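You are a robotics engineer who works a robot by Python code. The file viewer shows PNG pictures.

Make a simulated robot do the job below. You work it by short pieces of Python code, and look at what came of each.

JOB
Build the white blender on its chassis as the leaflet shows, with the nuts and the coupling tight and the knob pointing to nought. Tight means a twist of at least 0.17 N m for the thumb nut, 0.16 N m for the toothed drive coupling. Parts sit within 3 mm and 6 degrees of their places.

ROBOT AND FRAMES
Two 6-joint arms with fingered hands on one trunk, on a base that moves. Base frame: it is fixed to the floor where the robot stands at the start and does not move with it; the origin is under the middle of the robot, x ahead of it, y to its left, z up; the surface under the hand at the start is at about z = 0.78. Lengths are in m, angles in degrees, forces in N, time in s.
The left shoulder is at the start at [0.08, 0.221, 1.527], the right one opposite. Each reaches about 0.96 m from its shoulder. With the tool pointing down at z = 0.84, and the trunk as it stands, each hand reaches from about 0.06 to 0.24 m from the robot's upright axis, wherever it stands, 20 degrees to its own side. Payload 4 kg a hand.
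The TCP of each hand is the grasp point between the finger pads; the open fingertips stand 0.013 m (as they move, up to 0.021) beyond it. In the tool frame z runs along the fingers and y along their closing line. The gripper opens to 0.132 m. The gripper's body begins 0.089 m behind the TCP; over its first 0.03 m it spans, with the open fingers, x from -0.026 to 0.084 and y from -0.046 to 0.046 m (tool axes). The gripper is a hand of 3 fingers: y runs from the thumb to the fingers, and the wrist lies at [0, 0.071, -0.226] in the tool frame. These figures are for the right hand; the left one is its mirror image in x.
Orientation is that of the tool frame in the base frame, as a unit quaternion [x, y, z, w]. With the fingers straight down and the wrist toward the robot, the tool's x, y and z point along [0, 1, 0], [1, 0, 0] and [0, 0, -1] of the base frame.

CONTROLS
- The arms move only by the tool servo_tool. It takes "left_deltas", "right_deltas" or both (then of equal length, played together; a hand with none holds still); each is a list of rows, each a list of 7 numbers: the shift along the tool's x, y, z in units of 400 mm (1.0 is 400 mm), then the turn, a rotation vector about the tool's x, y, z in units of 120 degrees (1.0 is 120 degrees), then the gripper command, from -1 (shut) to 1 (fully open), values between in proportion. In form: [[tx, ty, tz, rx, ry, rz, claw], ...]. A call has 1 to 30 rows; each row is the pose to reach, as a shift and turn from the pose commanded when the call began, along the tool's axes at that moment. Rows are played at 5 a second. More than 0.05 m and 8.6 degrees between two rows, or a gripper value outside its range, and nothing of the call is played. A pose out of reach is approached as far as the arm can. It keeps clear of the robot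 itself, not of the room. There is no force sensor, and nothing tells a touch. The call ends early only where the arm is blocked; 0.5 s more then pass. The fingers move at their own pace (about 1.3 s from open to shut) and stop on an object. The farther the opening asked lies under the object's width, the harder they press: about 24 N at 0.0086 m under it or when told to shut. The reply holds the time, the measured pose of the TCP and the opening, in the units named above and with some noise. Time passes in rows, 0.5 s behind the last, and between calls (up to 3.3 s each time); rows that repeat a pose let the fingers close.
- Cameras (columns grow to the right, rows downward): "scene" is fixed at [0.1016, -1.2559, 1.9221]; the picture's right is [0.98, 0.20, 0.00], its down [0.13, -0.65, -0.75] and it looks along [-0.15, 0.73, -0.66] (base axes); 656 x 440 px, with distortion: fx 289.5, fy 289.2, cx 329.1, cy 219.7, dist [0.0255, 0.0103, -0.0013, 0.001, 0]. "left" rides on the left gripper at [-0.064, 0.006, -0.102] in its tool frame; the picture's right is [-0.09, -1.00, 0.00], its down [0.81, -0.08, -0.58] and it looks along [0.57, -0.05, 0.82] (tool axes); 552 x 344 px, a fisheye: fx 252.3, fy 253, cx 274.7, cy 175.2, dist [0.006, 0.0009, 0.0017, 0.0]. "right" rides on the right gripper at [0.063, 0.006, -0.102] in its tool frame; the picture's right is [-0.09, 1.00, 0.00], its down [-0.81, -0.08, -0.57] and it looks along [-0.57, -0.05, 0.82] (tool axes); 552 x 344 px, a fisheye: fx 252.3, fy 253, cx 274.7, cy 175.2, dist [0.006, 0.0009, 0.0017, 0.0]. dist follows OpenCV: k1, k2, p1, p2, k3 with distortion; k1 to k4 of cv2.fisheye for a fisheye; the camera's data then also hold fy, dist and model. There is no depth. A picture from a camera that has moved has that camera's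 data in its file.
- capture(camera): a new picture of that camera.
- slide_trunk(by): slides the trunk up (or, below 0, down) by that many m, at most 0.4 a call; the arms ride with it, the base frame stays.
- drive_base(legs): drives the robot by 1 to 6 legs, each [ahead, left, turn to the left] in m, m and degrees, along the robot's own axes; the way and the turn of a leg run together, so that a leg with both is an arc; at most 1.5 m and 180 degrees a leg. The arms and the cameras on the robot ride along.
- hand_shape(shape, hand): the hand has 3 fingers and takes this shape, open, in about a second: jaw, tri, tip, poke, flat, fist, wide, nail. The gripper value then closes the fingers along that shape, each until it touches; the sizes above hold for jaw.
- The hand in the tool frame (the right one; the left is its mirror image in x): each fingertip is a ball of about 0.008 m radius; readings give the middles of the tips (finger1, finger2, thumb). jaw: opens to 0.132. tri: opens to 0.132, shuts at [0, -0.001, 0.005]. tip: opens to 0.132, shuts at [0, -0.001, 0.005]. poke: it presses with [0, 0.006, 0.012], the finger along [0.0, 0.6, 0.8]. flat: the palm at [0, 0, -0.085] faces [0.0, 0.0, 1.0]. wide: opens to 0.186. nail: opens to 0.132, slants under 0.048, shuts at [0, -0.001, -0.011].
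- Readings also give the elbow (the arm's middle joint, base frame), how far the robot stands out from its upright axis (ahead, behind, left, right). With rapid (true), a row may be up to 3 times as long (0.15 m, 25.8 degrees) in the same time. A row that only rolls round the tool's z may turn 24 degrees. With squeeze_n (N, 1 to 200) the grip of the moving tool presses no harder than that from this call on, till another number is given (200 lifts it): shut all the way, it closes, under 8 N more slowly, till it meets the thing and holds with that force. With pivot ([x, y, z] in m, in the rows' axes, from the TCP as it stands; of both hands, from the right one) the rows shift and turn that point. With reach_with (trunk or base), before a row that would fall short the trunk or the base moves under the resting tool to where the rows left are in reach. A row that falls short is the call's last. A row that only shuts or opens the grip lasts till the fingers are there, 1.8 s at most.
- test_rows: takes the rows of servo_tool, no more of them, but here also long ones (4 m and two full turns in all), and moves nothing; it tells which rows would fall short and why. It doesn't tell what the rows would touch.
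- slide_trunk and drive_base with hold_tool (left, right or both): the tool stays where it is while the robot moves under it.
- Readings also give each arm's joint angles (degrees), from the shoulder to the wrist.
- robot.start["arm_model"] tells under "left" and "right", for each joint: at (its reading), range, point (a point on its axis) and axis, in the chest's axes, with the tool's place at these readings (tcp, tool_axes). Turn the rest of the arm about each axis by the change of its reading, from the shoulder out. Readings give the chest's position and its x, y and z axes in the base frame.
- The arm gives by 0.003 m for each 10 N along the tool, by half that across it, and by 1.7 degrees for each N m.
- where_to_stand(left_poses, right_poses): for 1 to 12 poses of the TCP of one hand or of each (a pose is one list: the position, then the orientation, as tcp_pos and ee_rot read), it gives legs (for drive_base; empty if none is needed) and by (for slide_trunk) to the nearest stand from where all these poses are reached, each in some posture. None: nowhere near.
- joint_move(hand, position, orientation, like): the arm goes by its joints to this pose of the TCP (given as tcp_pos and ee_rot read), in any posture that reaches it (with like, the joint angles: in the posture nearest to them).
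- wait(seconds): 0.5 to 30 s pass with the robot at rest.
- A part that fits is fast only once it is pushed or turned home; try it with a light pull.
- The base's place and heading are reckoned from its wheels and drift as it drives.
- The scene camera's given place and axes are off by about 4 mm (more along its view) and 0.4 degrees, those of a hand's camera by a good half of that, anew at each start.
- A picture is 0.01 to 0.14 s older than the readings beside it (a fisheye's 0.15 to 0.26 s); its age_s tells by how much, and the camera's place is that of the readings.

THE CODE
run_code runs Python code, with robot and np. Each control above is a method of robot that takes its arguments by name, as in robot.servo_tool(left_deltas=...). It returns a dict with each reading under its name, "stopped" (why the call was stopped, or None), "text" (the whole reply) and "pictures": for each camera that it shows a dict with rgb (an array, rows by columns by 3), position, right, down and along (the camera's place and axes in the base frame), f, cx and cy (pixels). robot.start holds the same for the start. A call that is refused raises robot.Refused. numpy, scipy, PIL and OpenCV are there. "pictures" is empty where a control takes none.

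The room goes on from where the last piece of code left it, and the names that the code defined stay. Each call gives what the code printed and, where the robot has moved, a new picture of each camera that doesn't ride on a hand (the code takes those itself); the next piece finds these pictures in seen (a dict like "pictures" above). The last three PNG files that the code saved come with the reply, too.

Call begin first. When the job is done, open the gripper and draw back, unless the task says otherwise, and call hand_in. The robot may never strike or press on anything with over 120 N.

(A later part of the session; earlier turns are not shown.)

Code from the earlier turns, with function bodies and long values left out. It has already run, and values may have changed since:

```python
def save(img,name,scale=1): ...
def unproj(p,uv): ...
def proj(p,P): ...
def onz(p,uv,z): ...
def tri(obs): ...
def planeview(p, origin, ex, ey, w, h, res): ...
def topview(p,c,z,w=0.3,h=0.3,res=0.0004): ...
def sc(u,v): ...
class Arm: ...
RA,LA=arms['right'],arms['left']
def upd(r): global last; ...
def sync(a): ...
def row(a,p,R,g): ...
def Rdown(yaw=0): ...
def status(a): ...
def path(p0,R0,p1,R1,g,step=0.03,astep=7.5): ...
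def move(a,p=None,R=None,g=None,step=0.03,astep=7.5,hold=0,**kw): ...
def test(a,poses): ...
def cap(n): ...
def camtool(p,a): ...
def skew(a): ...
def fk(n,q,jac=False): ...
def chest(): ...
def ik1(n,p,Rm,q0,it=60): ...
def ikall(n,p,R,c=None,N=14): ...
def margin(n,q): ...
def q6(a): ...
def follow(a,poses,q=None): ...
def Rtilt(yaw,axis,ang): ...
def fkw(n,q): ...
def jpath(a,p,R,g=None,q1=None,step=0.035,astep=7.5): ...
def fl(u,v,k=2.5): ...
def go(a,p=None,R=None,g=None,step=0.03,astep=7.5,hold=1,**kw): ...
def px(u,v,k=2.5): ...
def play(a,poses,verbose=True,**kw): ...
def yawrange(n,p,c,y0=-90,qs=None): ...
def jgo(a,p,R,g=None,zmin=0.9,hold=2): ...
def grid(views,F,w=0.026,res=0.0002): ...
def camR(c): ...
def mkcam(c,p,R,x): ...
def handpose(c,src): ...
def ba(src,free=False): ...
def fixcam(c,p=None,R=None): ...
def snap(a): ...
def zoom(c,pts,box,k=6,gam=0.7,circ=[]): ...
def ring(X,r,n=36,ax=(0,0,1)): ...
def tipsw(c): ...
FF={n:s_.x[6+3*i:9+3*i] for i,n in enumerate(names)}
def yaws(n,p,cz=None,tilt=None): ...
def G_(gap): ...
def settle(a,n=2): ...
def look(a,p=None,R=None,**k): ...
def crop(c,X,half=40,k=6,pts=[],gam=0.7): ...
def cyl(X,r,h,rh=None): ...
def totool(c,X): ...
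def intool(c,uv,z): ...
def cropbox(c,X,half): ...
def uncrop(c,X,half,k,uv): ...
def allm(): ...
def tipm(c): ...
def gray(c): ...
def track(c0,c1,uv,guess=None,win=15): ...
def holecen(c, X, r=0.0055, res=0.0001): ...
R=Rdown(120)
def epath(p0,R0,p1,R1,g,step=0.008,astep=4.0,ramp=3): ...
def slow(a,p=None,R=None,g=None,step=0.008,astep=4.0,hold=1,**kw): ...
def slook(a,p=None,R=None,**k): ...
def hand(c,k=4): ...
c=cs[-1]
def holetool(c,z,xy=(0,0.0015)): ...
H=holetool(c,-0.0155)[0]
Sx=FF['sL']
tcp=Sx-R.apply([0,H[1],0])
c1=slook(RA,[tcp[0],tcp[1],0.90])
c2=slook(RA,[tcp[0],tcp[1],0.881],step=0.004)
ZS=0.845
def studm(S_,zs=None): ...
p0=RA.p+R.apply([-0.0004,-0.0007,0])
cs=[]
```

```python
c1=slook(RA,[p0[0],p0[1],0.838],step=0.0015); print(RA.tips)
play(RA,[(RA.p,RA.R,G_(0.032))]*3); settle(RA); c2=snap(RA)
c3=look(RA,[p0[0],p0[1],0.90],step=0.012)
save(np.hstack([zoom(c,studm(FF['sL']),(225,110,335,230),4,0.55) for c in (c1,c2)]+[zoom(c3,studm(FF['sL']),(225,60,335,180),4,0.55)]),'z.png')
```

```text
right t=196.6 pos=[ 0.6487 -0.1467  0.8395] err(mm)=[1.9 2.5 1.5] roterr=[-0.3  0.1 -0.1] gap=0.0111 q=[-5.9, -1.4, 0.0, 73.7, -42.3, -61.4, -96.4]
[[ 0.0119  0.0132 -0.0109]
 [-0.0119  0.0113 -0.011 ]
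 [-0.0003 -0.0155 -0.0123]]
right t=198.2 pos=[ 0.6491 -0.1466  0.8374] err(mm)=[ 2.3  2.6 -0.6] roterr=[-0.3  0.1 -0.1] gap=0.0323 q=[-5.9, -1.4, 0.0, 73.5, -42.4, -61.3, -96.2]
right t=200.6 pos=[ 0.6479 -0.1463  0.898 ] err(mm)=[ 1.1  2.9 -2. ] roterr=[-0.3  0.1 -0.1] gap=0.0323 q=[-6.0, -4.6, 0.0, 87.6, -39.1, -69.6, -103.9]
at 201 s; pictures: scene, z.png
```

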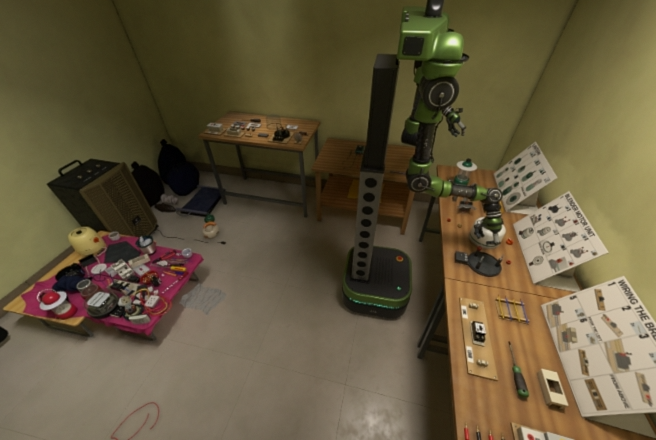

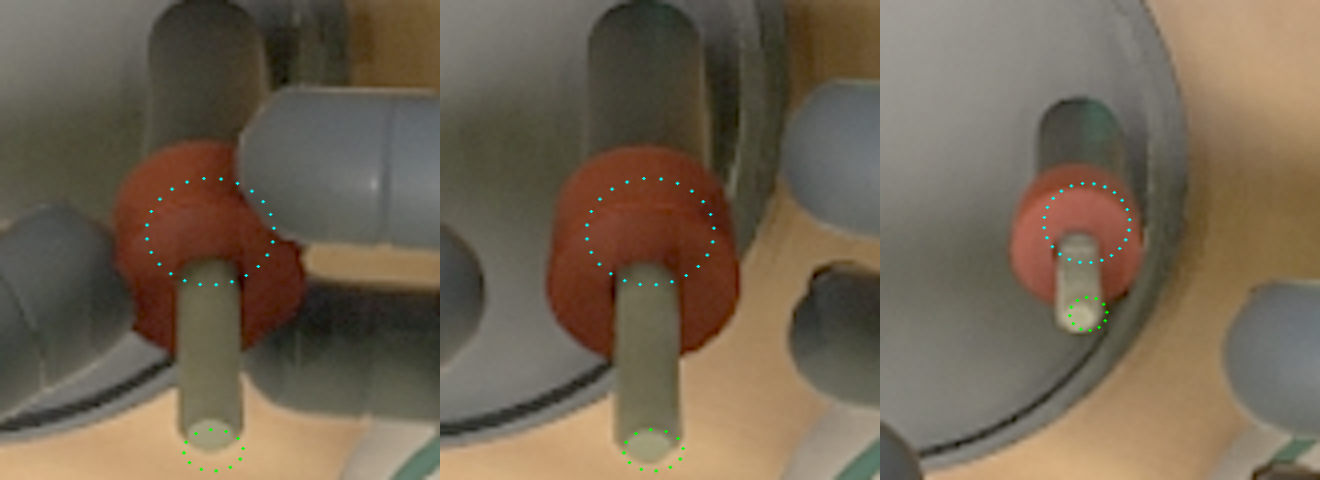

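```python
def redcen(c,X,w=0.05):
    im=topview(c,X,X[2],w,w,0.0002).astype(float); m=(im[...,0]>1.9*im[...,1])&(im[...,0]>60)&(im[...,1]<1.45*im[...,2]+10)
    yy,xx=np.nonzero(m); n=im.shape[0]/2
    return np.array(X)+[-(yy.mean()-n)*0.0002,-(xx.mean()-n)*0.0002,0]
def approach_red(X,R):
    X=np.array(X,float)
    tcp=X-R.apply([0,0.0016,0])
    c=look(RA,[tcp[0],tcp[1],0.83],R); X=redcen(c,X); X,rh=holecen(c,X); print(X,rh)
    tcp=X-R.apply([0,0.0016,0])
    c2=look(RA,[tcp[0],tcp[1],0.797],step=0.01); X2,rh=holecen(c2,X); print(X2,rh,totool(c2,X2))
    return X2,c,c2
def grab_red(X,R,zg=0.7775):
    tcp=X-R.apply([0,0.0016,0])
    slow(RA,[tcp[0],tcp[1],zg],step=0.005,hold=2); ca=snap(RA)
    play(RA,[(RA.p,RA.R,-1)]*3,squeeze_n=5); settle(RA); cb=snap(RA); print(RA.tips)
    cc=slook(RA,RA.p+[0,0,0.012],step=0.004); print(holetool(cc,-0.0155))
    return ca,cb,cc
R=Rdown(105)
go(RA,[0.6,-0.1,0.92],R); go(RA,[0.541,0.0,0.92]); go(RA,[0.541,0.12,0.9])
X,c,c2=approach_red([0.541,0.12,0.7937],R)
save(np.hstack([zoom(k,cyl(X,0.01,0.012,0.003),(100,0,460,300),2,0.7) for k in (c,c2)]),'z.png')
```

```text
right t=202.0 pos=[ 0.6019 -0.0986  0.9178] err(mm)=[ 1.9  1.4 -2.2] roterr=[-0.3 -0.2  0.1] gap=0.0323 q=[-16.2, -8.0, 0.0, 94.1, -40.3, -87.9, -86.4]
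right t=203.2 pos=[0.5422 0.0025 0.9197] err(mm)=[ 1.2  2.5 -0.3] roterr=[-0.4 -0.3  0.2] gap=0.0323 q=[-37.4, -9.4, 0.0, 95.8, -37.6, -101.4, -70.1]
right t=205.0 pos=[0.543  0.1219 0.8978] err(mm)=[ 2.   1.9 -2.2] roterr=[-0.2 -0.   0.1] gap=0.0323 q=[-51.0, 4.6, 0.0, 77.3, -32.8, -105.4, -56.0]
right t=206.2 pos=[0.5439 0.122  0.8291] err(mm)=[ 2.5  3.5 -0.9] roterr=[-0.1 -0.   0.1] gap=0.0323 q=[-50.6, 9.0, 0.0, 59.3, -31.7, -93.8, -49.1]
[0.5437 0.1153 0.7937] 0.0041311238461727165
right t=207.7 pos=[0.5458 0.115  0.7934] err(mm)=[ 1.7  1.2 -3.6] roterr=[-0.1 -0.   0.1] gap=0.0323 q=[-49.9, 12.6, 0.0, 47.7, -32.0, -86.6, -45.4]
[0.5441 0.1169 0.7937] 0.003668967853116606 [-0.0008  0.003   0.0033]
at 208 s; pictures: scene, z.png
```

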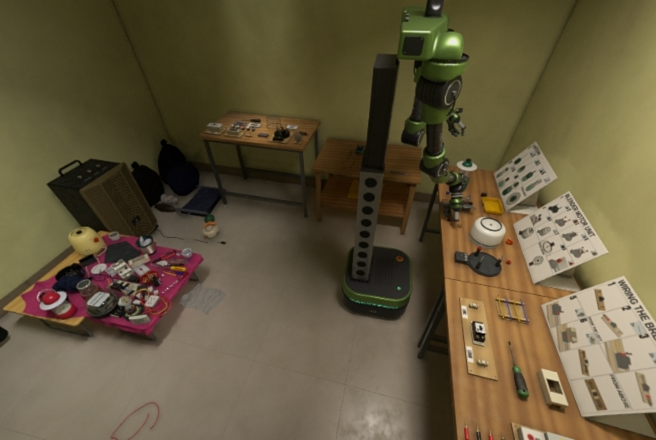

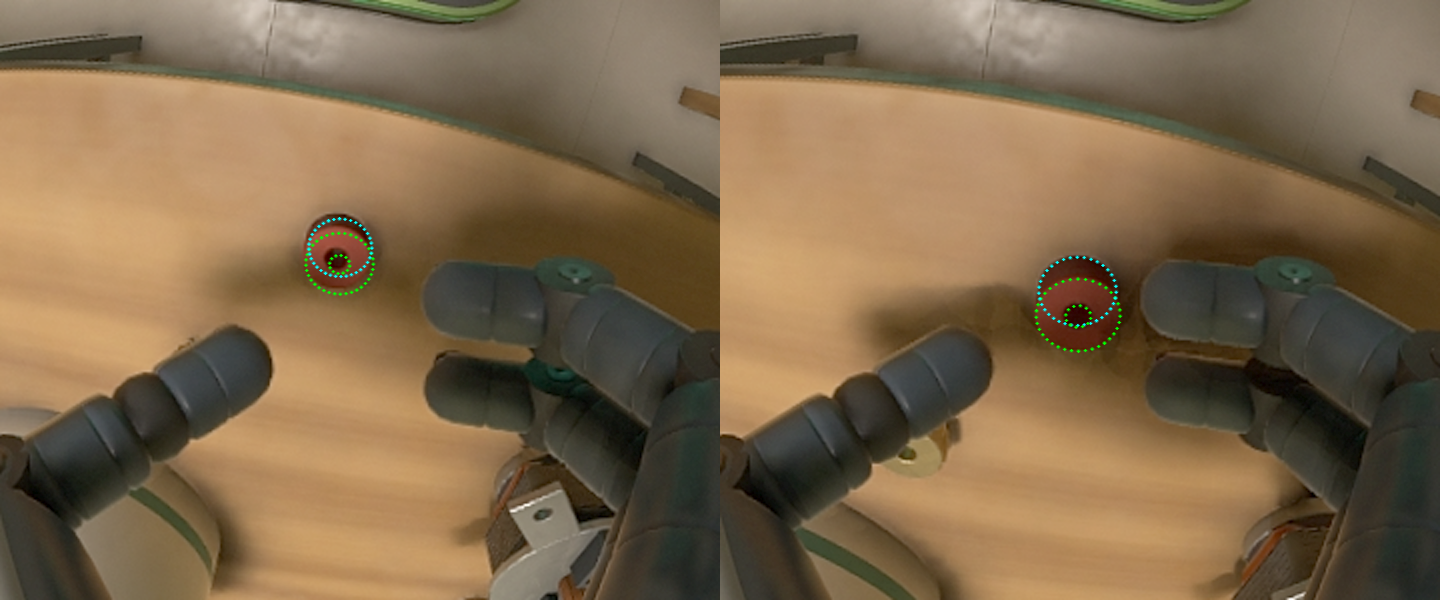

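```python
def grab_red(X,R,zm=0.7783,force=5,off=(0,0.0016,0),a=None):
    a=a or RA
    tcp=X-R.apply(off)
    slow(a,[tcp[0],tcp[1],zm+0.0065],step=0.004,hold=2)
    for i in range(4):
        e=a.mp[2]-zm
        if e<0.0006: break
        slow(a,a.p-[0,0,min(e,0.004)+0.0003],step=0.002,hold=2)
        if a.p[2]<zm-0.0015: break
    ca=snap(a)
    play(a,[(a.p,a.R,-1)]*3,squeeze_n=force); settle(a); cb=snap(a); print(a.tips)
    cc=slook(a,a.p+[0,0,0.012],step=0.004)
    return ca,cb,cc
cs=grab_red(X,R); print(holetool(cs[-1],-0.0155))
save(np.hstack([zoom(c,[],(230,125,330,225),4,0.55) for c in cs]),'z.png')
```

```text
right t=209.4 pos=[0.5468 0.1183 0.7837] err(mm)=[ 2.3  3.  -1.1] roterr=[-0.2 -0.   0.1] gap=0.0323 q=[-50.1, 15.0, 0.0, 41.7, -32.1, -83.7, -43.4]
right t=210.9 pos=[0.5466 0.1183 0.7801] err(mm)=[ 2.1  3.  -0.4] roterr=[-0.1 -0.   0.1] gap=0.0323 q=[-50.1, 15.8, 0.0, 39.9, -32.1, -82.7, -42.8]
right t=212.1 pos=[0.547  0.1169 0.7789] err(mm)=[2.5 1.6 0.5] roterr=[-0.2 -0.1  0.1] gap=0.0316 q=[-50.0, 16.2, 0.0, 38.8, -32.2, -82.2, -42.4]
right t=213.0 pos=[0.547  0.117  0.7787] err(mm)=[2.5 1.7 1.2] roterr=[-0.3 -0.   0.1] gap=0.0317 q=[-50.0, 16.4, 0.0, 38.4, -32.3, -82.2, -42.3]
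right t=214.9 pos=[0.5471 0.116  0.7761] err(mm)=[ 2.6  0.7 -1.4] roterr=[-0.1 -0.   0.1] gap=0.0129 q=[-50.0, 16.3, 0.0, 38.4, -32.2, -81.9, -42.3]
[[ 0.0112  0.014  -0.011 ]
 [-0.0118  0.0099 -0.0106]
 [-0.0001 -0.0161 -0.0133]]
right t=217.0 pos=[0.5462 0.1182 0.7891] err(mm)=[ 1.7  2.9 -0.4] roterr=[-0.2 -0.   0.1] gap=0.0122 q=[-50.0, 14.1, 0.0, 44.2, -32.0, -85.0, -44.2]
(array([ 0.0008,  0.0017, -0.0155]), np.float64(0.0034950167162167054))
at 217 s; pictures: scene, z.png
```

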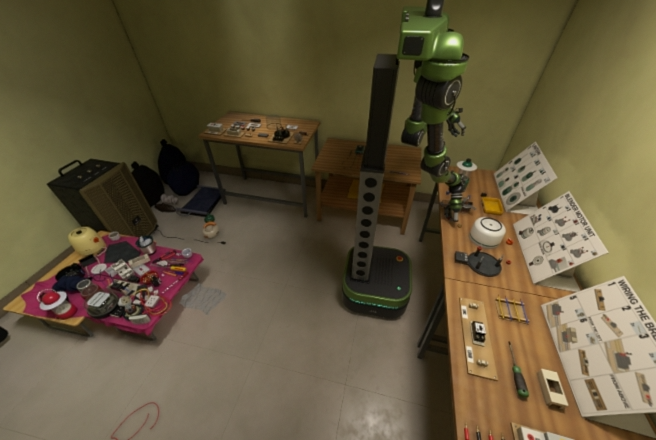

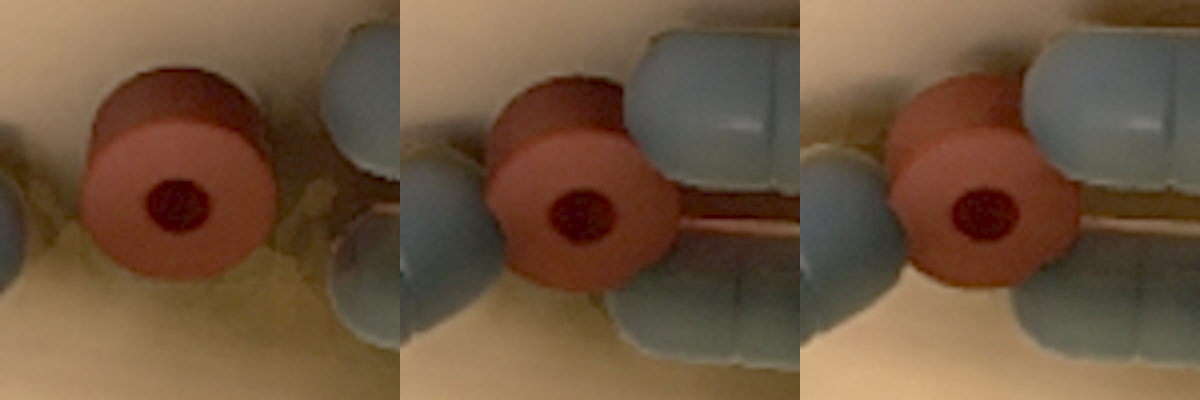

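```python
slow(RA,[RA.p[0],RA.p[1],0.86])
slow(RA,[0.55,-0.05,0.90],step=0.01); print(RA.gap)
Sx=FF['sF']
slow(RA,[0.64,-0.18,0.90],step=0.01); c=snap(RA); H=holetool(c,-0.0155)[0]; print(H)
tcp=Sx-R.apply([H[0],H[1],0])
c1=slook(RA,[tcp[0],tcp[1],0.90])
c2=slook(RA,[tcp[0],tcp[1],0.881],step=0.004)
def holem(c,z=-0.0155,zb=-0.0035):
    H=holetool(c,z)[0]; print('hole',H)
    return [(ring(c['cp']+c['cR'].apply([H[0],H[1],zz]),0.0035,12),(255,0,255)) for zz in (z,zb)]
save(np.hstack([zoom(c,studm(Sx)+holem(c),(230,60,330,210),6,0.6) for c in (c1,c2)]),'z.png')
```

```text
right t=219.6 pos=[0.5457 0.1175 0.8594] err(mm)=[ 1.2  2.2 -0.6] roterr=[-0.2 -0.   0.1] gap=0.0119 q=[-50.0, 6.4, 0.0, 68.1, -32.3, -98.8, -52.9]
right t=223.9 pos=[ 0.5521 -0.049   0.8987] err(mm)=[ 2.1  1.  -1.3] roterr=[-0.1 -0.   0.1] gap=0.0116 q=[-28.3, -11.6, 0.0, 94.3, -38.8, -92.8, -75.0]
0.0116
right t=227.8 pos=[ 0.6416 -0.1784  0.8991] err(mm)=[ 1.6  1.6 -0.9] roterr=[0.  0.  0.2] gap=0.0116 q=[-1.6, -3.4, 0.0, 86.6, -40.1, -76.2, -95.7]
[ 0.0009  0.0013 -0.0155]
right t=231.0 pos=[ 0.7346 -0.1981  0.9   ] err(mm)=[1.4 1.5 0. ] roterr=[-0.1 -0.   0.2] gap=0.0116 q=[1.2, 11.5, 0.0, 68.7, -40.5, -72.1, -95.9]
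right t=232.9 pos=[ 0.7353 -0.1978  0.8811] err(mm)=[2.1 1.8 0.1] roterr=[-0.1 -0.1  0.2] gap=0.0116 q=[1.1, 12.7, 0.0, 63.9, -41.4, -69.4, -93.3]
hole [ 0.0008  0.0013 -0.0155]
hole [ 0.0008  0.0013 -0.0155]
at 233 s; pictures: scene, z.png
```

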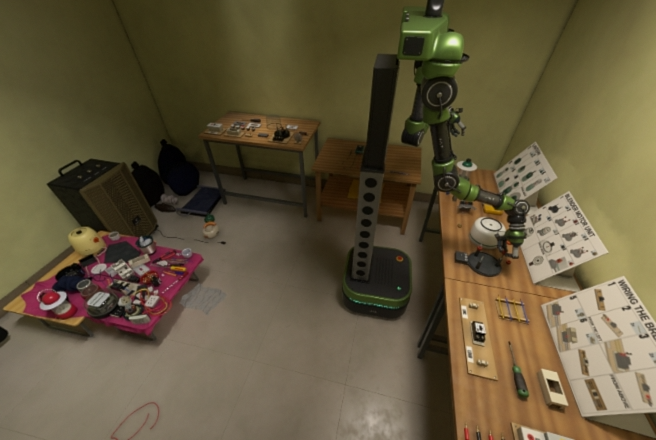

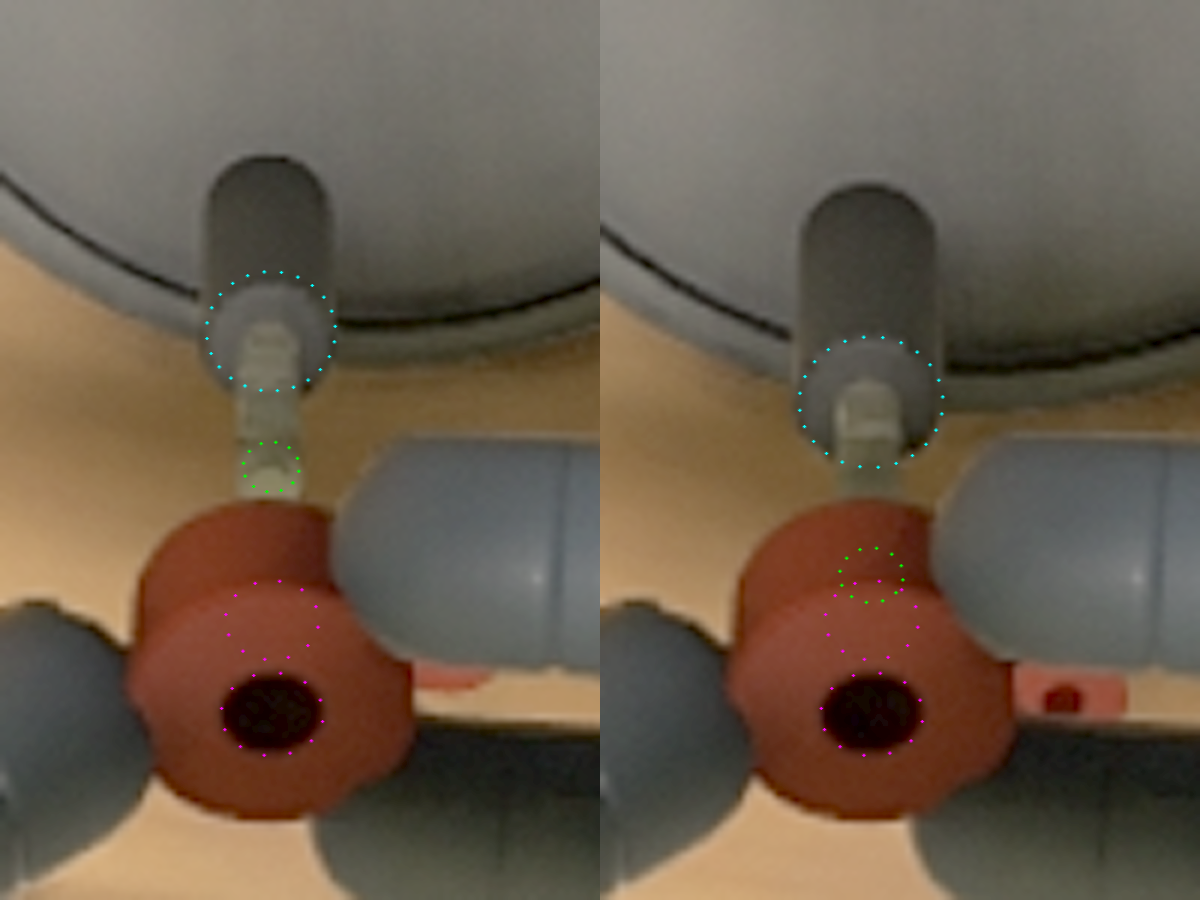

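```python
p0=RA.p+R.apply([-0.0003,-0.0003,0])
cs=[]
for z in (0.876,0.872,0.868):
    cs.append(slook(RA,[p0[0],p0[1],z],step=0.002)); print(holetool(cs[-1],-0.0155))
save(np.hstack([zoom(c,studm(Sx),(225,95,335,215),4,0.55) for c in cs]),'z.png')
```

```text
right t=234.4 pos=[ 0.735  -0.1975  0.8754] err(mm)=[ 1.4  2.3 -0.6] roterr=[-0.1 -0.   0.2] gap=0.0116 q=[1.3, 13.0, 0.0, 62.6, -41.6, -68.6, -92.8]
(array([ 0.0008,  0.0013, -0.0155]), np.float64(0.003490459993708322))
right t=236.1 pos=[ 0.7374 -0.1972  0.8734] err(mm)=[3.8 2.6 1.4] roterr=[-0.1 -0.1  0.2] gap=0.0115 q=[1.2, 13.5, 0.0, 61.4, -41.8, -68.0, -92.1]
(array([ 0.0006,  0.0009, -0.0155]), np.float64(0.003555961235173953))
right t=237.6 pos=[ 0.7372 -0.1984  0.8677] err(mm)=[ 3.6  1.4 -0.3] roterr=[-0.1 -0.   0.2] gap=0.011 q=[1.3, 13.7, 0.0, 60.3, -42.1, -67.3, -91.5]
(array([ 0.0006,  0.0014, -0.0155]), np.float64(0.0035305828365476046))
at 238 s; pictures: scene, z.png
```

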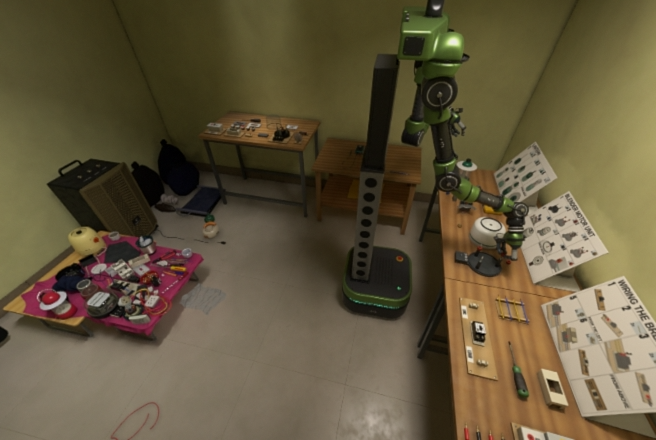

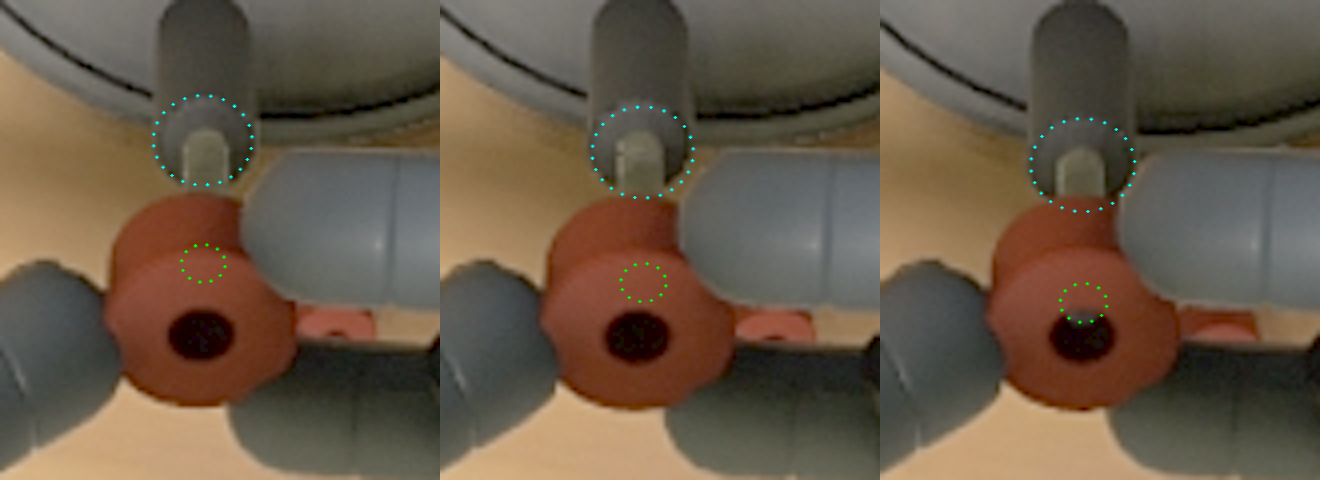

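```python
slow(RA,[p0[0],p0[1],0.845],step=0.003)
c1=slook(RA,[p0[0],p0[1],0.838],step=0.0015); print(RA.tips)
play(RA,[(RA.p,RA.R,G_(0.032))]*3); settle(RA); c2=snap(RA)
c3=look(RA,[p0[0],p0[1],0.91],step=0.012)
save(np.hstack([zoom(c,studm(Sx),(225,110,335,230),4,0.55) for c in (c1,c2)]+[zoom(c3,studm(Sx),(225,60,335,180),4,0.55)]),'z.png')
for cz in (1.53,1.51,1.49): print(cz,yaws('right',(0.797,-0.158,0.778),cz),yaws('right',(0.6365,-0.2305,0.9),cz))
```

```text
right t=239.9 pos=[ 0.7359 -0.1976  0.8456] err(mm)=[2.3 2.2 0.6] roterr=[-0.1 -0.   0.2] gap=0.0109 q=[1.2, 15.9, 0.0, 52.8, -43.7, -63.5, -87.6]
right t=241.8 pos=[ 0.7365 -0.1961  0.8382] err(mm)=[2.9 3.7 0.2] roterr=[-0.1 -0.1  0.2] gap=0.0113 q=[1.2, 16.6, 0.0, 50.6, -44.2, -62.4, -86.4]
[[ 0.0127  0.0124 -0.0102]
 [-0.0117  0.01   -0.0103]
 [-0.0008 -0.0153 -0.0121]]
right t=243.4 pos=[ 0.7364 -0.1975  0.8375] err(mm)=[ 2.8  2.3 -0.5] roterr=[-0.1 -0.   0.2] gap=0.0316 q=[1.2, 16.7, 0.0, 50.3, -44.3, -62.3, -86.2]
right t=246.0 pos=[ 0.7345 -0.1966  0.909 ] err(mm)=[ 0.9  3.2 -1. ] roterr=[-0.1 -0.   0.2] gap=0.0316 q=[1.2, 11.1, 0.0, 71.0, -40.2, -73.6, -97.2]
1.53 [[-170, -130], [120, 170]] [[-180, -90], [50, 150]]
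1.51 [[-170, -110], [110, 170]] [[-180, -90], [60, 150]]
1.49 [[-170, -100], [90, 170]] [[-180, -100], [60, 150]]
at 246 s; pictures: scene, z.png
```

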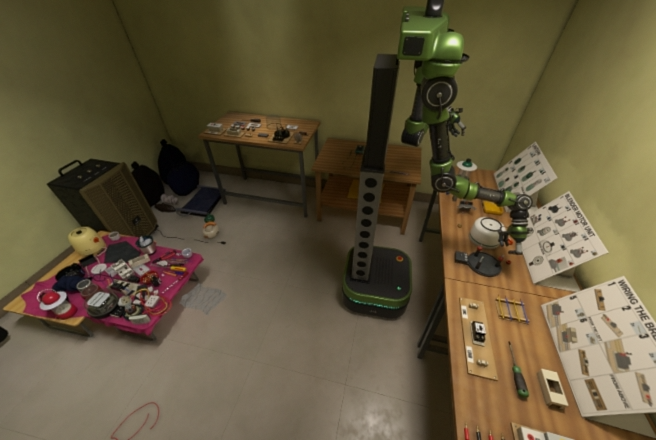

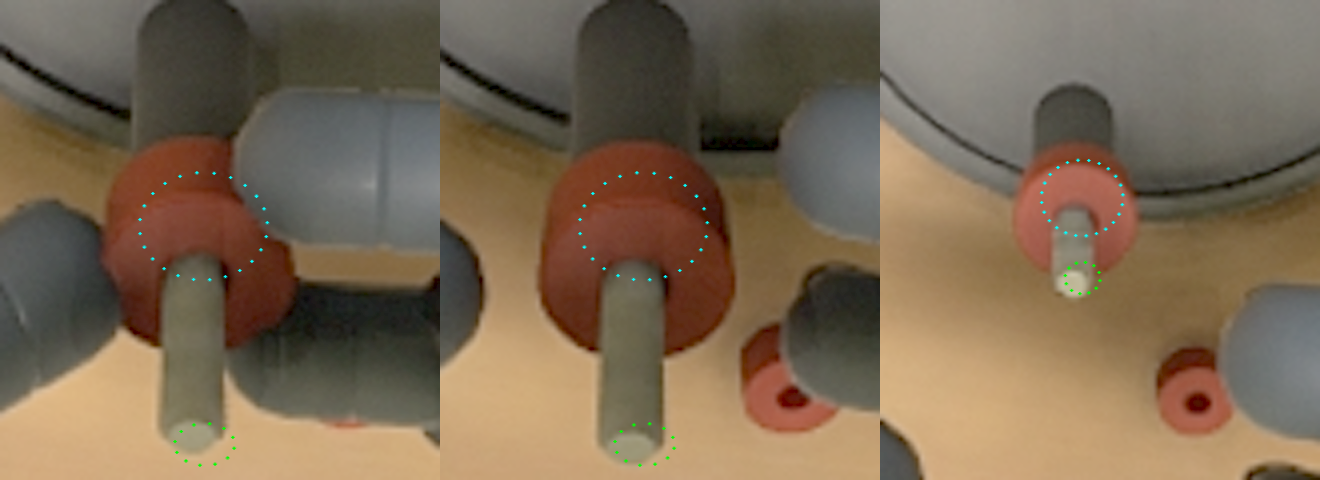

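```python
def trunk(by):
    r=robot.slide_trunk(by=by); upd(r)
    if r['stopped']: print('STOP',r['stopped'])
    for a in (RA,LA): a.p=a.p+[0,0,by]
    print(status(RA)); print(status(LA)); print(r['chest position'],r['trunk travel left (down, up)'])
R=Rdown(140)
go(RA,[0.76,-0.17,0.99],R)
trunk(-0.07)
go(RA,[0.797,-0.159,0.9])
X,c,c2=approach_red([0.7973,-0.1577,0.7937],R)
save(np.hstack([zoom(k,cyl(X,0.01,0.012,0.003),(100,0,520,300),1.7,0.7) for k in (c,c2)]),'z.png')
```

```text
right t=247.5 pos=[ 0.7632 -0.1673  0.9895] err(mm)=[ 3.2  2.7 -0.5] roterr=[-0.6  0.1  0.2] gap=0.0316 q=[0.1, 8.3, 0.0, 88.1, -27.3, -66.2, -135.8]
right t=249.0 pos=[ 0.7624 -0.1658  0.921 ] err(mm)=[2.4 4.2 1. ] roterr=[-0.5  0.2  0.1] gap=0.0316 q=[0.0, 8.3, 0.0, 87.9, -27.3, -66.1, -135.5]
left t=249.0 pos=[0.5593 0.5503 1.0516] err(mm)=[ 1.5  2.4 -0.9] roterr=[0.2 0.1 0.1] gap=0.0273 q=[66.5, -10.1, 0.0, 118.9, 70.5, -105.2, 75.7]
[0.1929, 0.0992, 1.514] [-0.764, 0.076]
right t=250.2 pos=[ 0.7999 -0.1557  0.9012] err(mm)=[2.9 3.3 1.2] roterr=[-0.2 -0.1 -0. ] gap=0.0317 q=[-1.1, 14.2, 0.0, 76.9, -29.1, -61.9, -131.5]
right t=251.5 pos=[ 0.8006 -0.1556  0.8303] err(mm)=[2.1 3.1 0.3] roterr=[-0.4 -0.  -0. ] gap=0.0317 q=[-1.3, 17.0, 0.0, 60.9, -33.8, -50.8, -123.1]
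[ 0.7984 -0.158   0.7937] 0.0036055201870588602
right t=253.0 pos=[ 0.8028 -0.156   0.7964] err(mm)=[ 3.2  3.1 -0.6] roterr=[-0.2 -0.1 -0. ] gap=0.0317 q=[-1.2, 20.3, 0.0, 49.9, -37.9, -44.4, -117.0]
[ 0.7974 -0.157   0.7937] 0.003622474996102813 [-0.0002  0.003   0.0033]
at 253 s; pictures: scene, z.png
```

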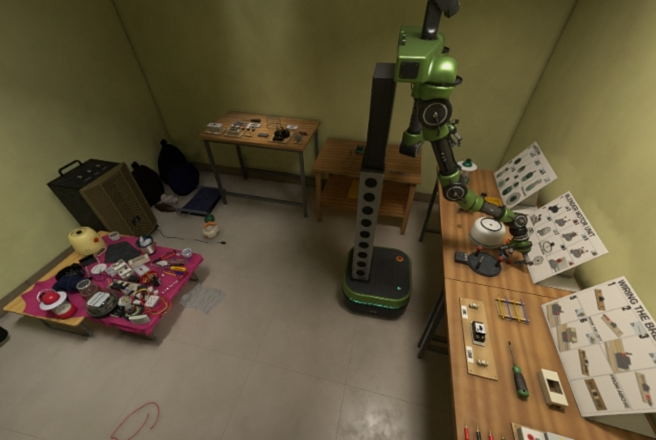

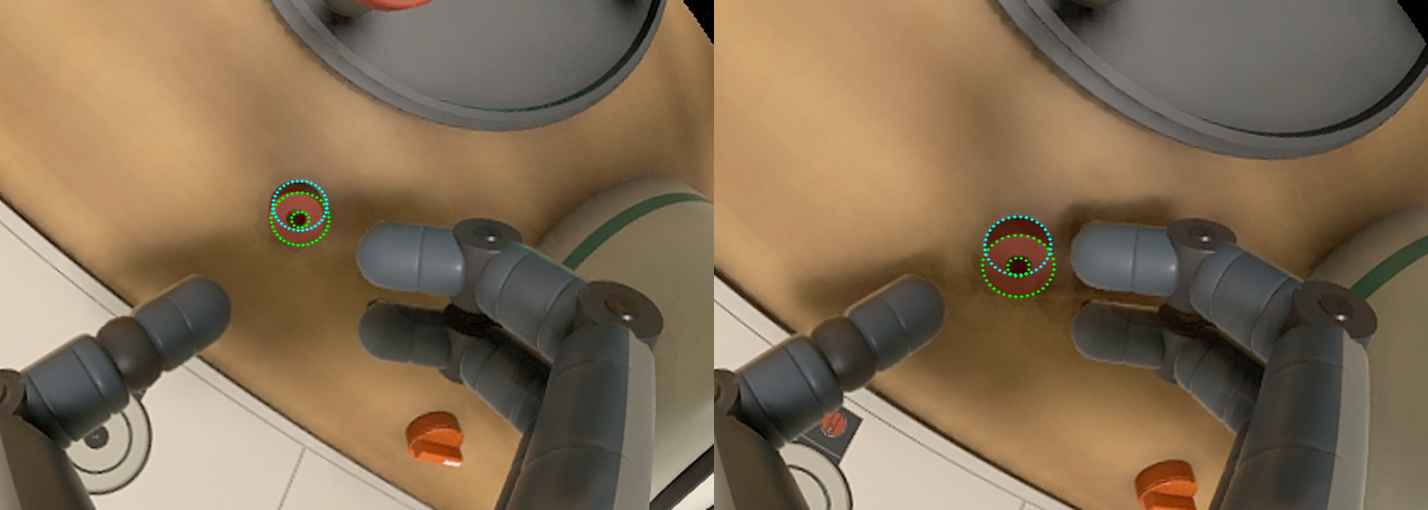

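```python
go(RA,[0.797,-0.159,0.92],step=0.015)
go(RA,[0.72,-0.2,0.98])
R=Rdown(-118)
ps=jpath(RA,[0.74,-0.2,0.95],R)
print(follow(RA,[(np.array([0.797,-0.158,z]),R) for z in (0.95,0.9,0.85,0.8,0.775)],q=ikall('right',[0.74,-0.2,0.95],R)[0]))
```

```text
right t=255.3 pos=[ 0.7999 -0.1554  0.9198] err(mm)=[ 2.9  3.6 -0.2] roterr=[-0.2 -0.1 -0. ] gap=0.0317 q=[-1.1, 14.0, 0.0, 80.4, -28.3, -64.8, -133.2]
right t=256.7 pos=[ 0.7234 -0.1979  0.982 ] err(mm)=[3.4 2.1 2. ] roterr=[-0.2 -0.1 -0. ] gap=0.0317 q=[4.5, 3.2, 0.0, 104.6, -23.2, -74.4, -144.7]
jpath 38 q1 [ 18.  12.  88.  39. -91. 104.] min [ 0.72   -0.2361  0.9495] max [ 0.8571 -0.1323  1.0234]
('ok', np.float64(18.7), array([ 11.,  35.,  21.,  50., -54.,  77.]))
at 257 s; pictures: scene
```

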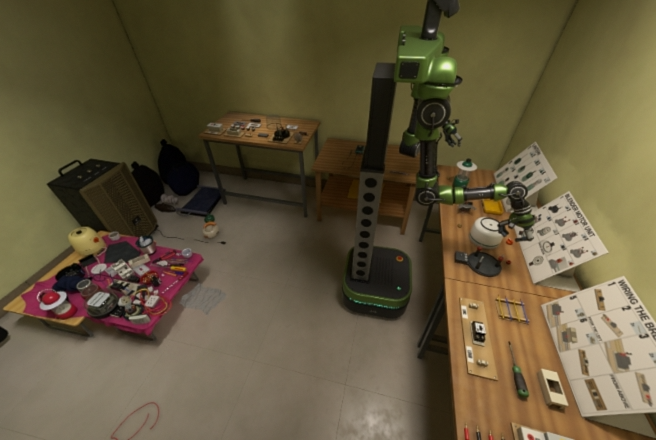

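```python
play(RA,ps+[ps[-1]])
trunk(-0.02)
go(RA,[0.797,-0.159,0.9])
X,c,c2=approach_red([0.7973,-0.1577,0.7937],R)
save(np.hstack([zoom(k,cyl(X,0.01,0.012,0.003),(40,0,520,300),1.5,0.7) for k in (c,c2)]),'z.png')
```

```text
right t=265.2 pos=[ 0.7428 -0.1976  0.9501] err(mm)=[2.8 2.4 0.1] roterr=[-0.3 -0.2  0.1] gap=0.0317 q=[17.6, 11.8, 0.0, 88.4, 39.0, -91.0, 104.4]
right t=266.0 pos=[ 0.7452 -0.1965  0.9295] err(mm)=[ 5.2  3.5 -0.5] roterr=[-0.4 -0.   0.1] gap=0.0317 q=[17.6, 11.9, 0.0, 88.5, 39.0, -91.2, 104.5]
left t=266.0 pos=[0.5595 0.548  1.0329] err(mm)=[1.7 0.1 0.4] roterr=[ 0.2 -0.   0.1] gap=0.0273 q=[66.7, -10.1, 0.0, 119.1, 70.6, -105.4, 75.8]
[0.1932, 0.0983, 1.4915] [-0.744, 0.096]
right t=267.1 pos=[ 0.8012 -0.1572  0.899 ] err(mm)=[ 4.2  1.8 -1. ] roterr=[-0.3  0.1  0.1] gap=0.0317 q=[11.3, 19.4, 0.0, 72.9, 38.3, -81.0, 104.4]
right t=268.4 pos=[ 0.8014 -0.1552  0.8296] err(mm)=[ 3.3  1.1 -0.4] roterr=[-0.4 -0.   0.1] gap=0.0317 q=[11.1, 22.0, 0.0, 56.9, 40.5, -70.4, 95.7]
[ 0.7958 -0.1562  0.7937] 0.0036957647674772153
right t=269.9 pos=[ 0.7998 -0.1537  0.7955] err(mm)=[ 3.3  1.1 -1.5] roterr=[-0.4 -0.   0.1] gap=0.0317 q=[10.9, 24.0, 0.0, 47.9, 42.4, -65.1, 90.8]
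[ 0.7971 -0.1568  0.7937] 0.003653100326688101 [0.0014 0.0015 0.0033]
at 270 s; pictures: scene, z.png
```

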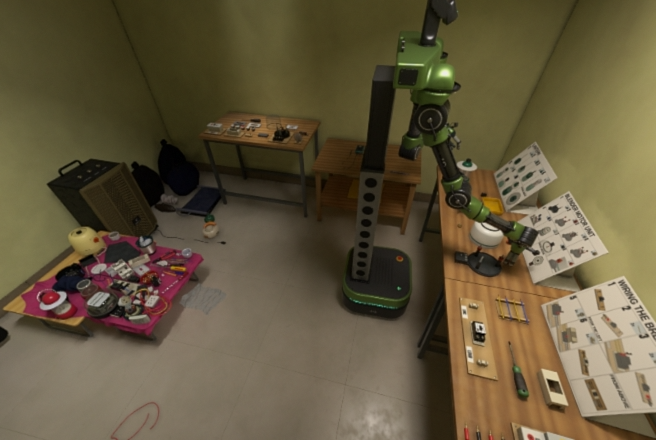

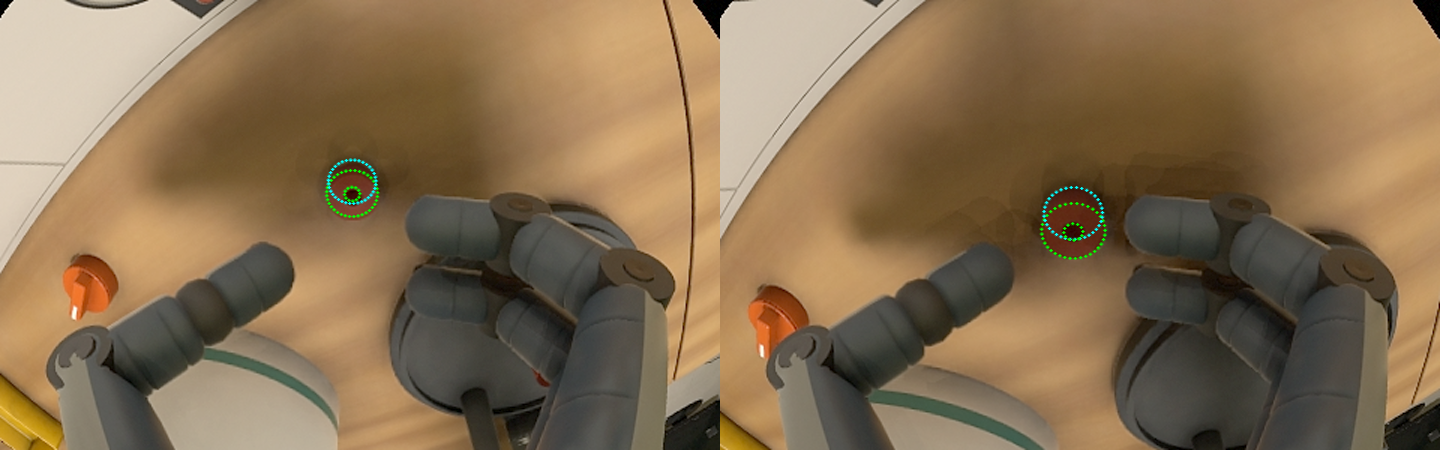

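```python
R=Rdown(-107)
tcp=X-R.apply([0,0.0016,0])
c=look(RA,[tcp[0],tcp[1],0.795],R); X,rh=holecen(c,X); print(X,rh)
print(follow(RA,[(np.array([tcp[0],tcp[1],0.776]),R)]))
cs=grab_red(X,R); print(holetool(cs[-1],-0.0155))
save(np.hstack([zoom(c,[],(230,125,330,225),4,0.55) for c in cs]),'z.png')
```

```text
right t=271.0 pos=[ 0.8024 -0.1533  0.7943] err(mm)=[ 4.9  2.  -0.7] roterr=[-0.4 -0.2 -0.1] gap=0.0317 q=[11.1, 28.1, 0.0, 41.0, 42.6, -69.9, 80.5]
[ 0.7957 -0.1576  0.7937] 0.0036147781231812737
('ok', np.float64(28.1), array([ 11.,  32.,  30.,  45., -65.,  75.]))
right t=272.5 pos=[ 0.7997 -0.1539  0.7854] err(mm)=[3.5 2.2 0.6] roterr=[-0.4 -0.1 -0.1] gap=0.0317 q=[11.3, 29.0, 0.0, 37.7, 43.2, -68.3, 78.7]
right t=274.0 pos=[ 0.7999 -0.1532  0.7808] err(mm)=[3.7 2.9 0.3] roterr=[-0.4 -0.1 -0.1] gap=0.0317 q=[11.2, 30.2, 0.0, 34.7, 43.7, -67.0, 77.5]
right t=275.5 pos=[ 0.7999 -0.1533  0.7777] err(mm)=[3.7 2.8 0. ] roterr=[-0.2 -0.1 -0.1] gap=0.0326 q=[11.3, 30.6, 0.0, 33.5, 44.0, -66.4, 76.7]
right t=277.2 pos=[ 0.7998 -0.1536  0.7772] err(mm)=[ 3.6  2.5 -0.5] roterr=[-0.4 -0.1 -0.1] gap=0.0113 q=[11.3, 30.7, 0.0, 33.2, 44.0, -66.3, 76.7]
[[ 0.0118  0.0135 -0.0107]
 [-0.0111  0.0133 -0.0115]
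 [ 0.     -0.015  -0.0134]]
right t=279.4 pos=[ 0.7991 -0.1534  0.7905] err(mm)=[2.9 2.7 0.8] roterr=[-0.4 -0.1 -0.1] gap=0.011 q=[11.2, 28.3, 0.0, 39.8, 42.8, -69.2, 79.8]
(array([ 0.0001,  0.0028, -0.0155]), np.float64(0.003612796260565529))
at 279 s; pictures: scene, z.png
```

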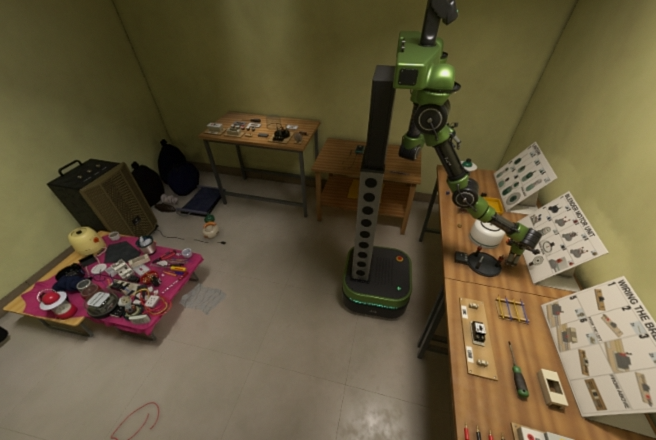

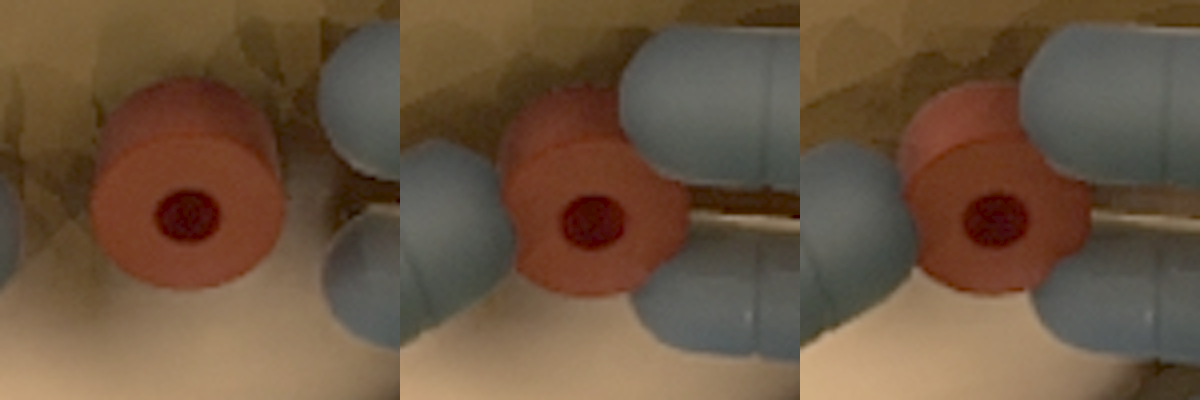

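```python
slow(RA,[RA.p[0],RA.p[1],0.90])
Sx=FF['sR']; R=Rdown(-130)
slow(RA,[0.67,-0.22,0.90],R); c=snap(RA); H=holetool(c,-0.0155)[0]; print(H)
tcp=Sx-R.apply([H[0],H[1],0])
c1=slook(RA,[tcp[0],tcp[1],0.903])
c2=slook(RA,[tcp[0],tcp[1],0.88],step=0.004)
save(np.hstack([zoom(c,studm(Sx)+holem(c),(230,60,330,210),6,0.6) for c in (c1,c2)]),'z.png')
```

```text
right t=283.0 pos=[ 0.7999 -0.1535  0.8991] err(mm)=[ 3.7  2.6 -0.9] roterr=[-0.4 -0.1 -0.1] gap=0.0103 q=[11.2, 21.2, 0.0, 70.2, 39.5, -86.9, 95.4]
right t=287.3 pos=[ 0.6728 -0.2174  0.8995] err(mm)=[ 2.8  2.6 -0.5] roterr=[-0.3 -0.   0. ] gap=0.0109 q=[23.0, 0.3, 0.0, 97.6, 37.8, -85.0, 108.2]
[ 0.0001  0.0028 -0.0155]
right t=289.2 pos=[ 0.6416 -0.2244  0.9025] err(mm)=[ 3.4  3.9 -0.5] roterr=[-0.3 -0.1  0. ] gap=0.0109 q=[26.0, -3.6, 0.0, 102.2, 38.3, -87.5, 106.2]
right t=291.3 pos=[ 0.6408 -0.2254  0.8791] err(mm)=[ 2.6  2.9 -0.9] roterr=[-0.4  0.   0. ] gap=0.0109 q=[26.0, -3.5, 0.0, 98.3, 38.5, -84.5, 103.8]
hole [ 0.0001  0.0028 -0.0155]
hole [ 0.0001  0.0028 -0.0155]
at 291 s; pictures: scene, z.png
```

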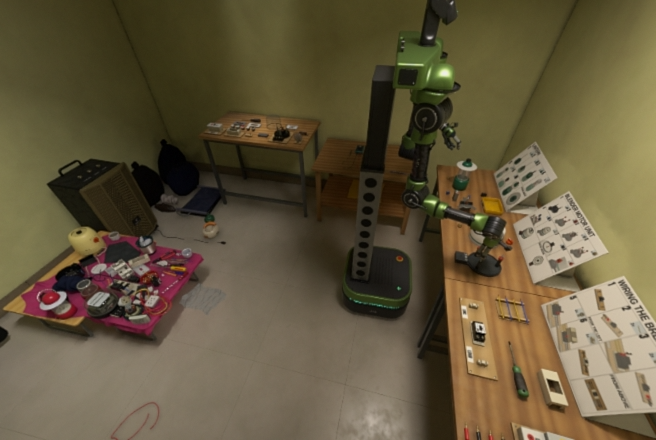

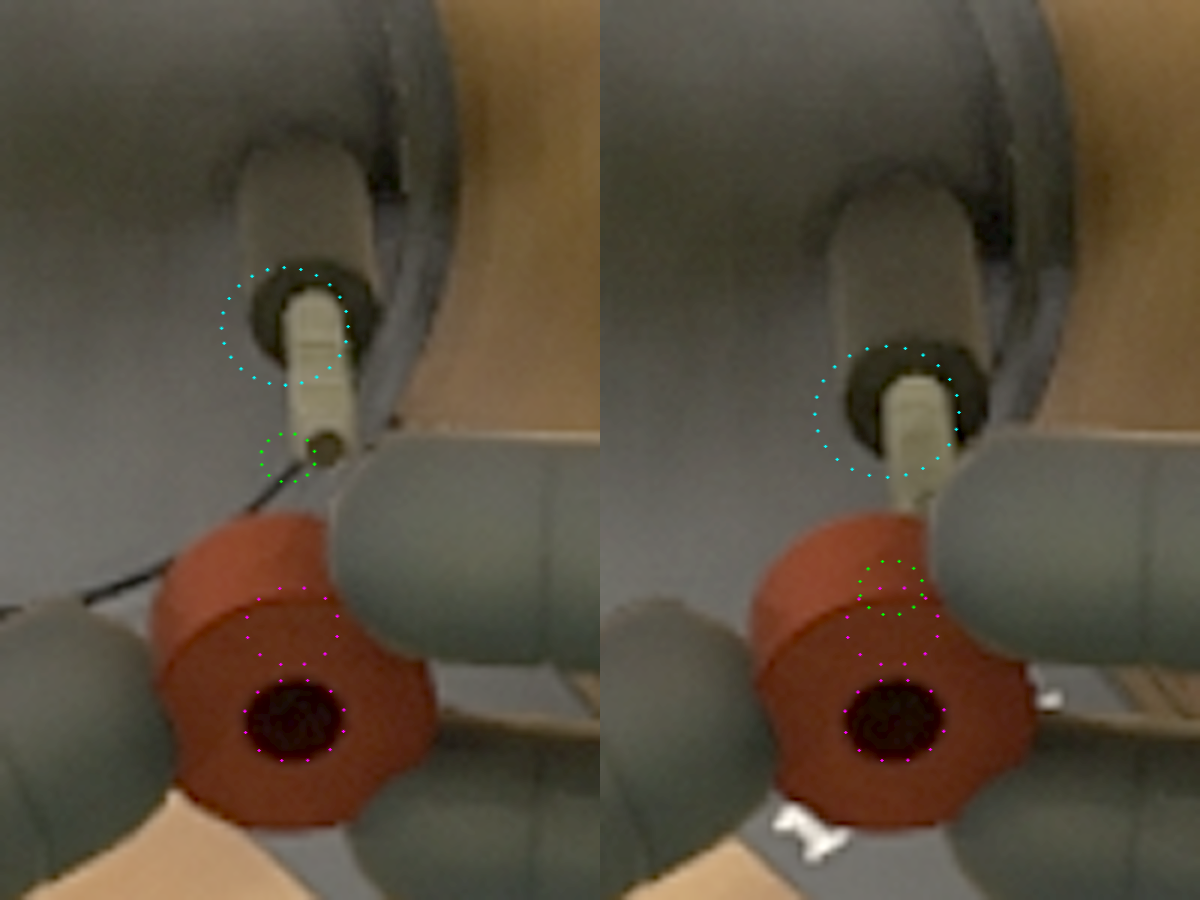

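```python
CC=(FF['sL']+FF['sR']+FF['sF'])/3
save(zoom(c1,allm()+[(FF['hole'],(255,0,0))],(20,0,440,260),3.2,0.6),'z.png')
```

```text
at 291 s; pictures: z.png
```

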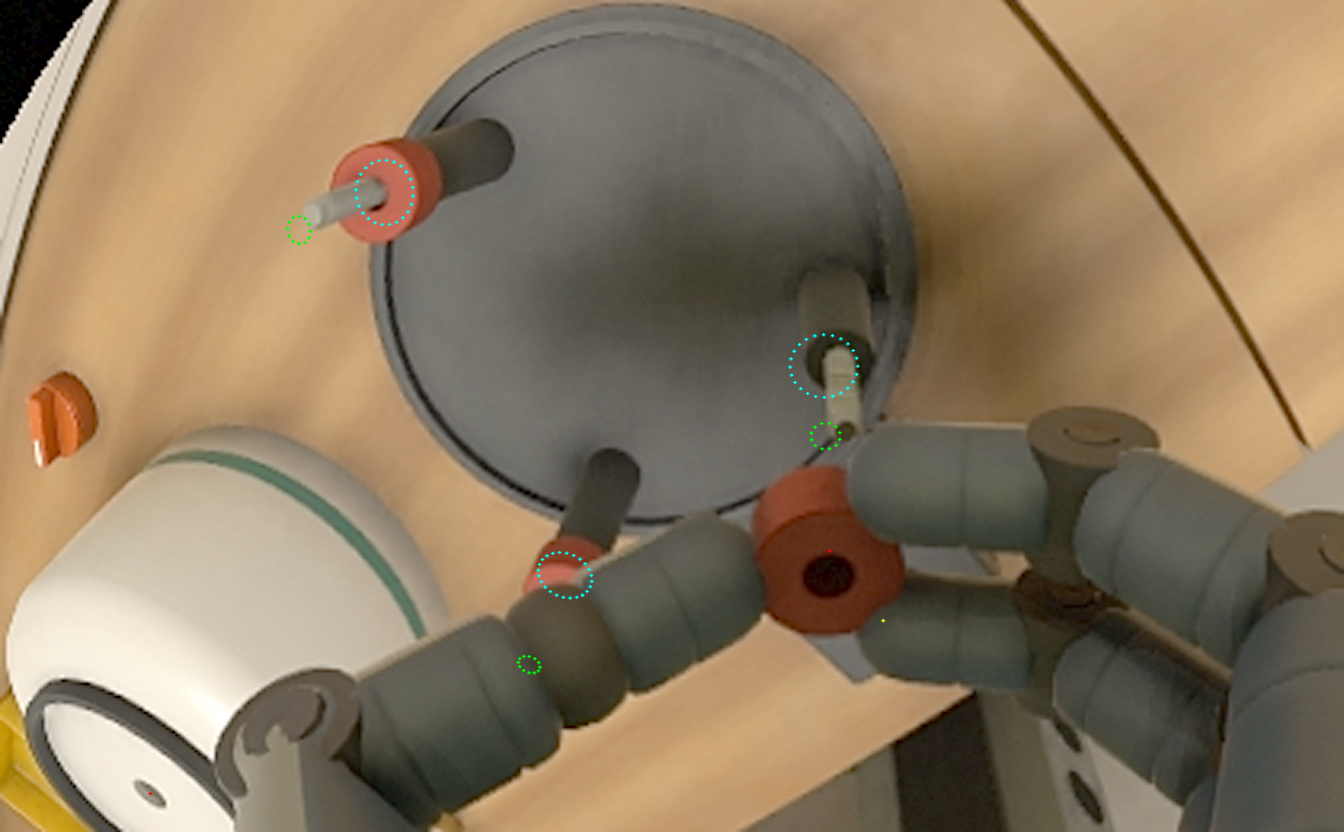

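```python
def zp(u,v,box,k): return np.array([box[0]+(u+0.5)/k-0.5,box[1]+(v+0.5)/k-0.5])
a_=onz(c1,zp(312,215,(20,0),3.2),0.8779); b_=onz(c1,zp(325,447,(230,60),6),0.8779); print(a_-FF['sF'],b_-FF['sR'],np.linalg.norm(a_-b_),np.linalg.norm(FF['sF']-FF['sR']))
b2=onz(c2,zp(917-600,402,(230,60),6),0.8445); print(b2-FF['sR'])
Sx=np.array([b2[0],b2[1],0.8779])
tcp=Sx-R.apply([H[0],H[1],0])
c2=slook(RA,[tcp[0],tcp[1],0.879],step=0.002)
save(zoom(c2,studm(Sx)+holem(c2),(230,80,330,210),6,0.6),'z.png')
```

```text
[-0.001  -0.0039 -0.    ] [-0.0017 -0.0031  0.    ] 0.10111832493818179 0.10072061494481402
[-0.0015 -0.0027 -0.0334]
right t=292.6 pos=[ 0.6385 -0.2283  0.8803] err(mm)=[1.8 2.7 1.3] roterr=[-0.4  0.   0. ] gap=0.0104 q=[26.5, -3.6, 0.0, 98.3, 38.6, -84.8, 103.4]
hole [ 0.      0.0021 -0.0155]
at 293 s; pictures: scene, z.png
```

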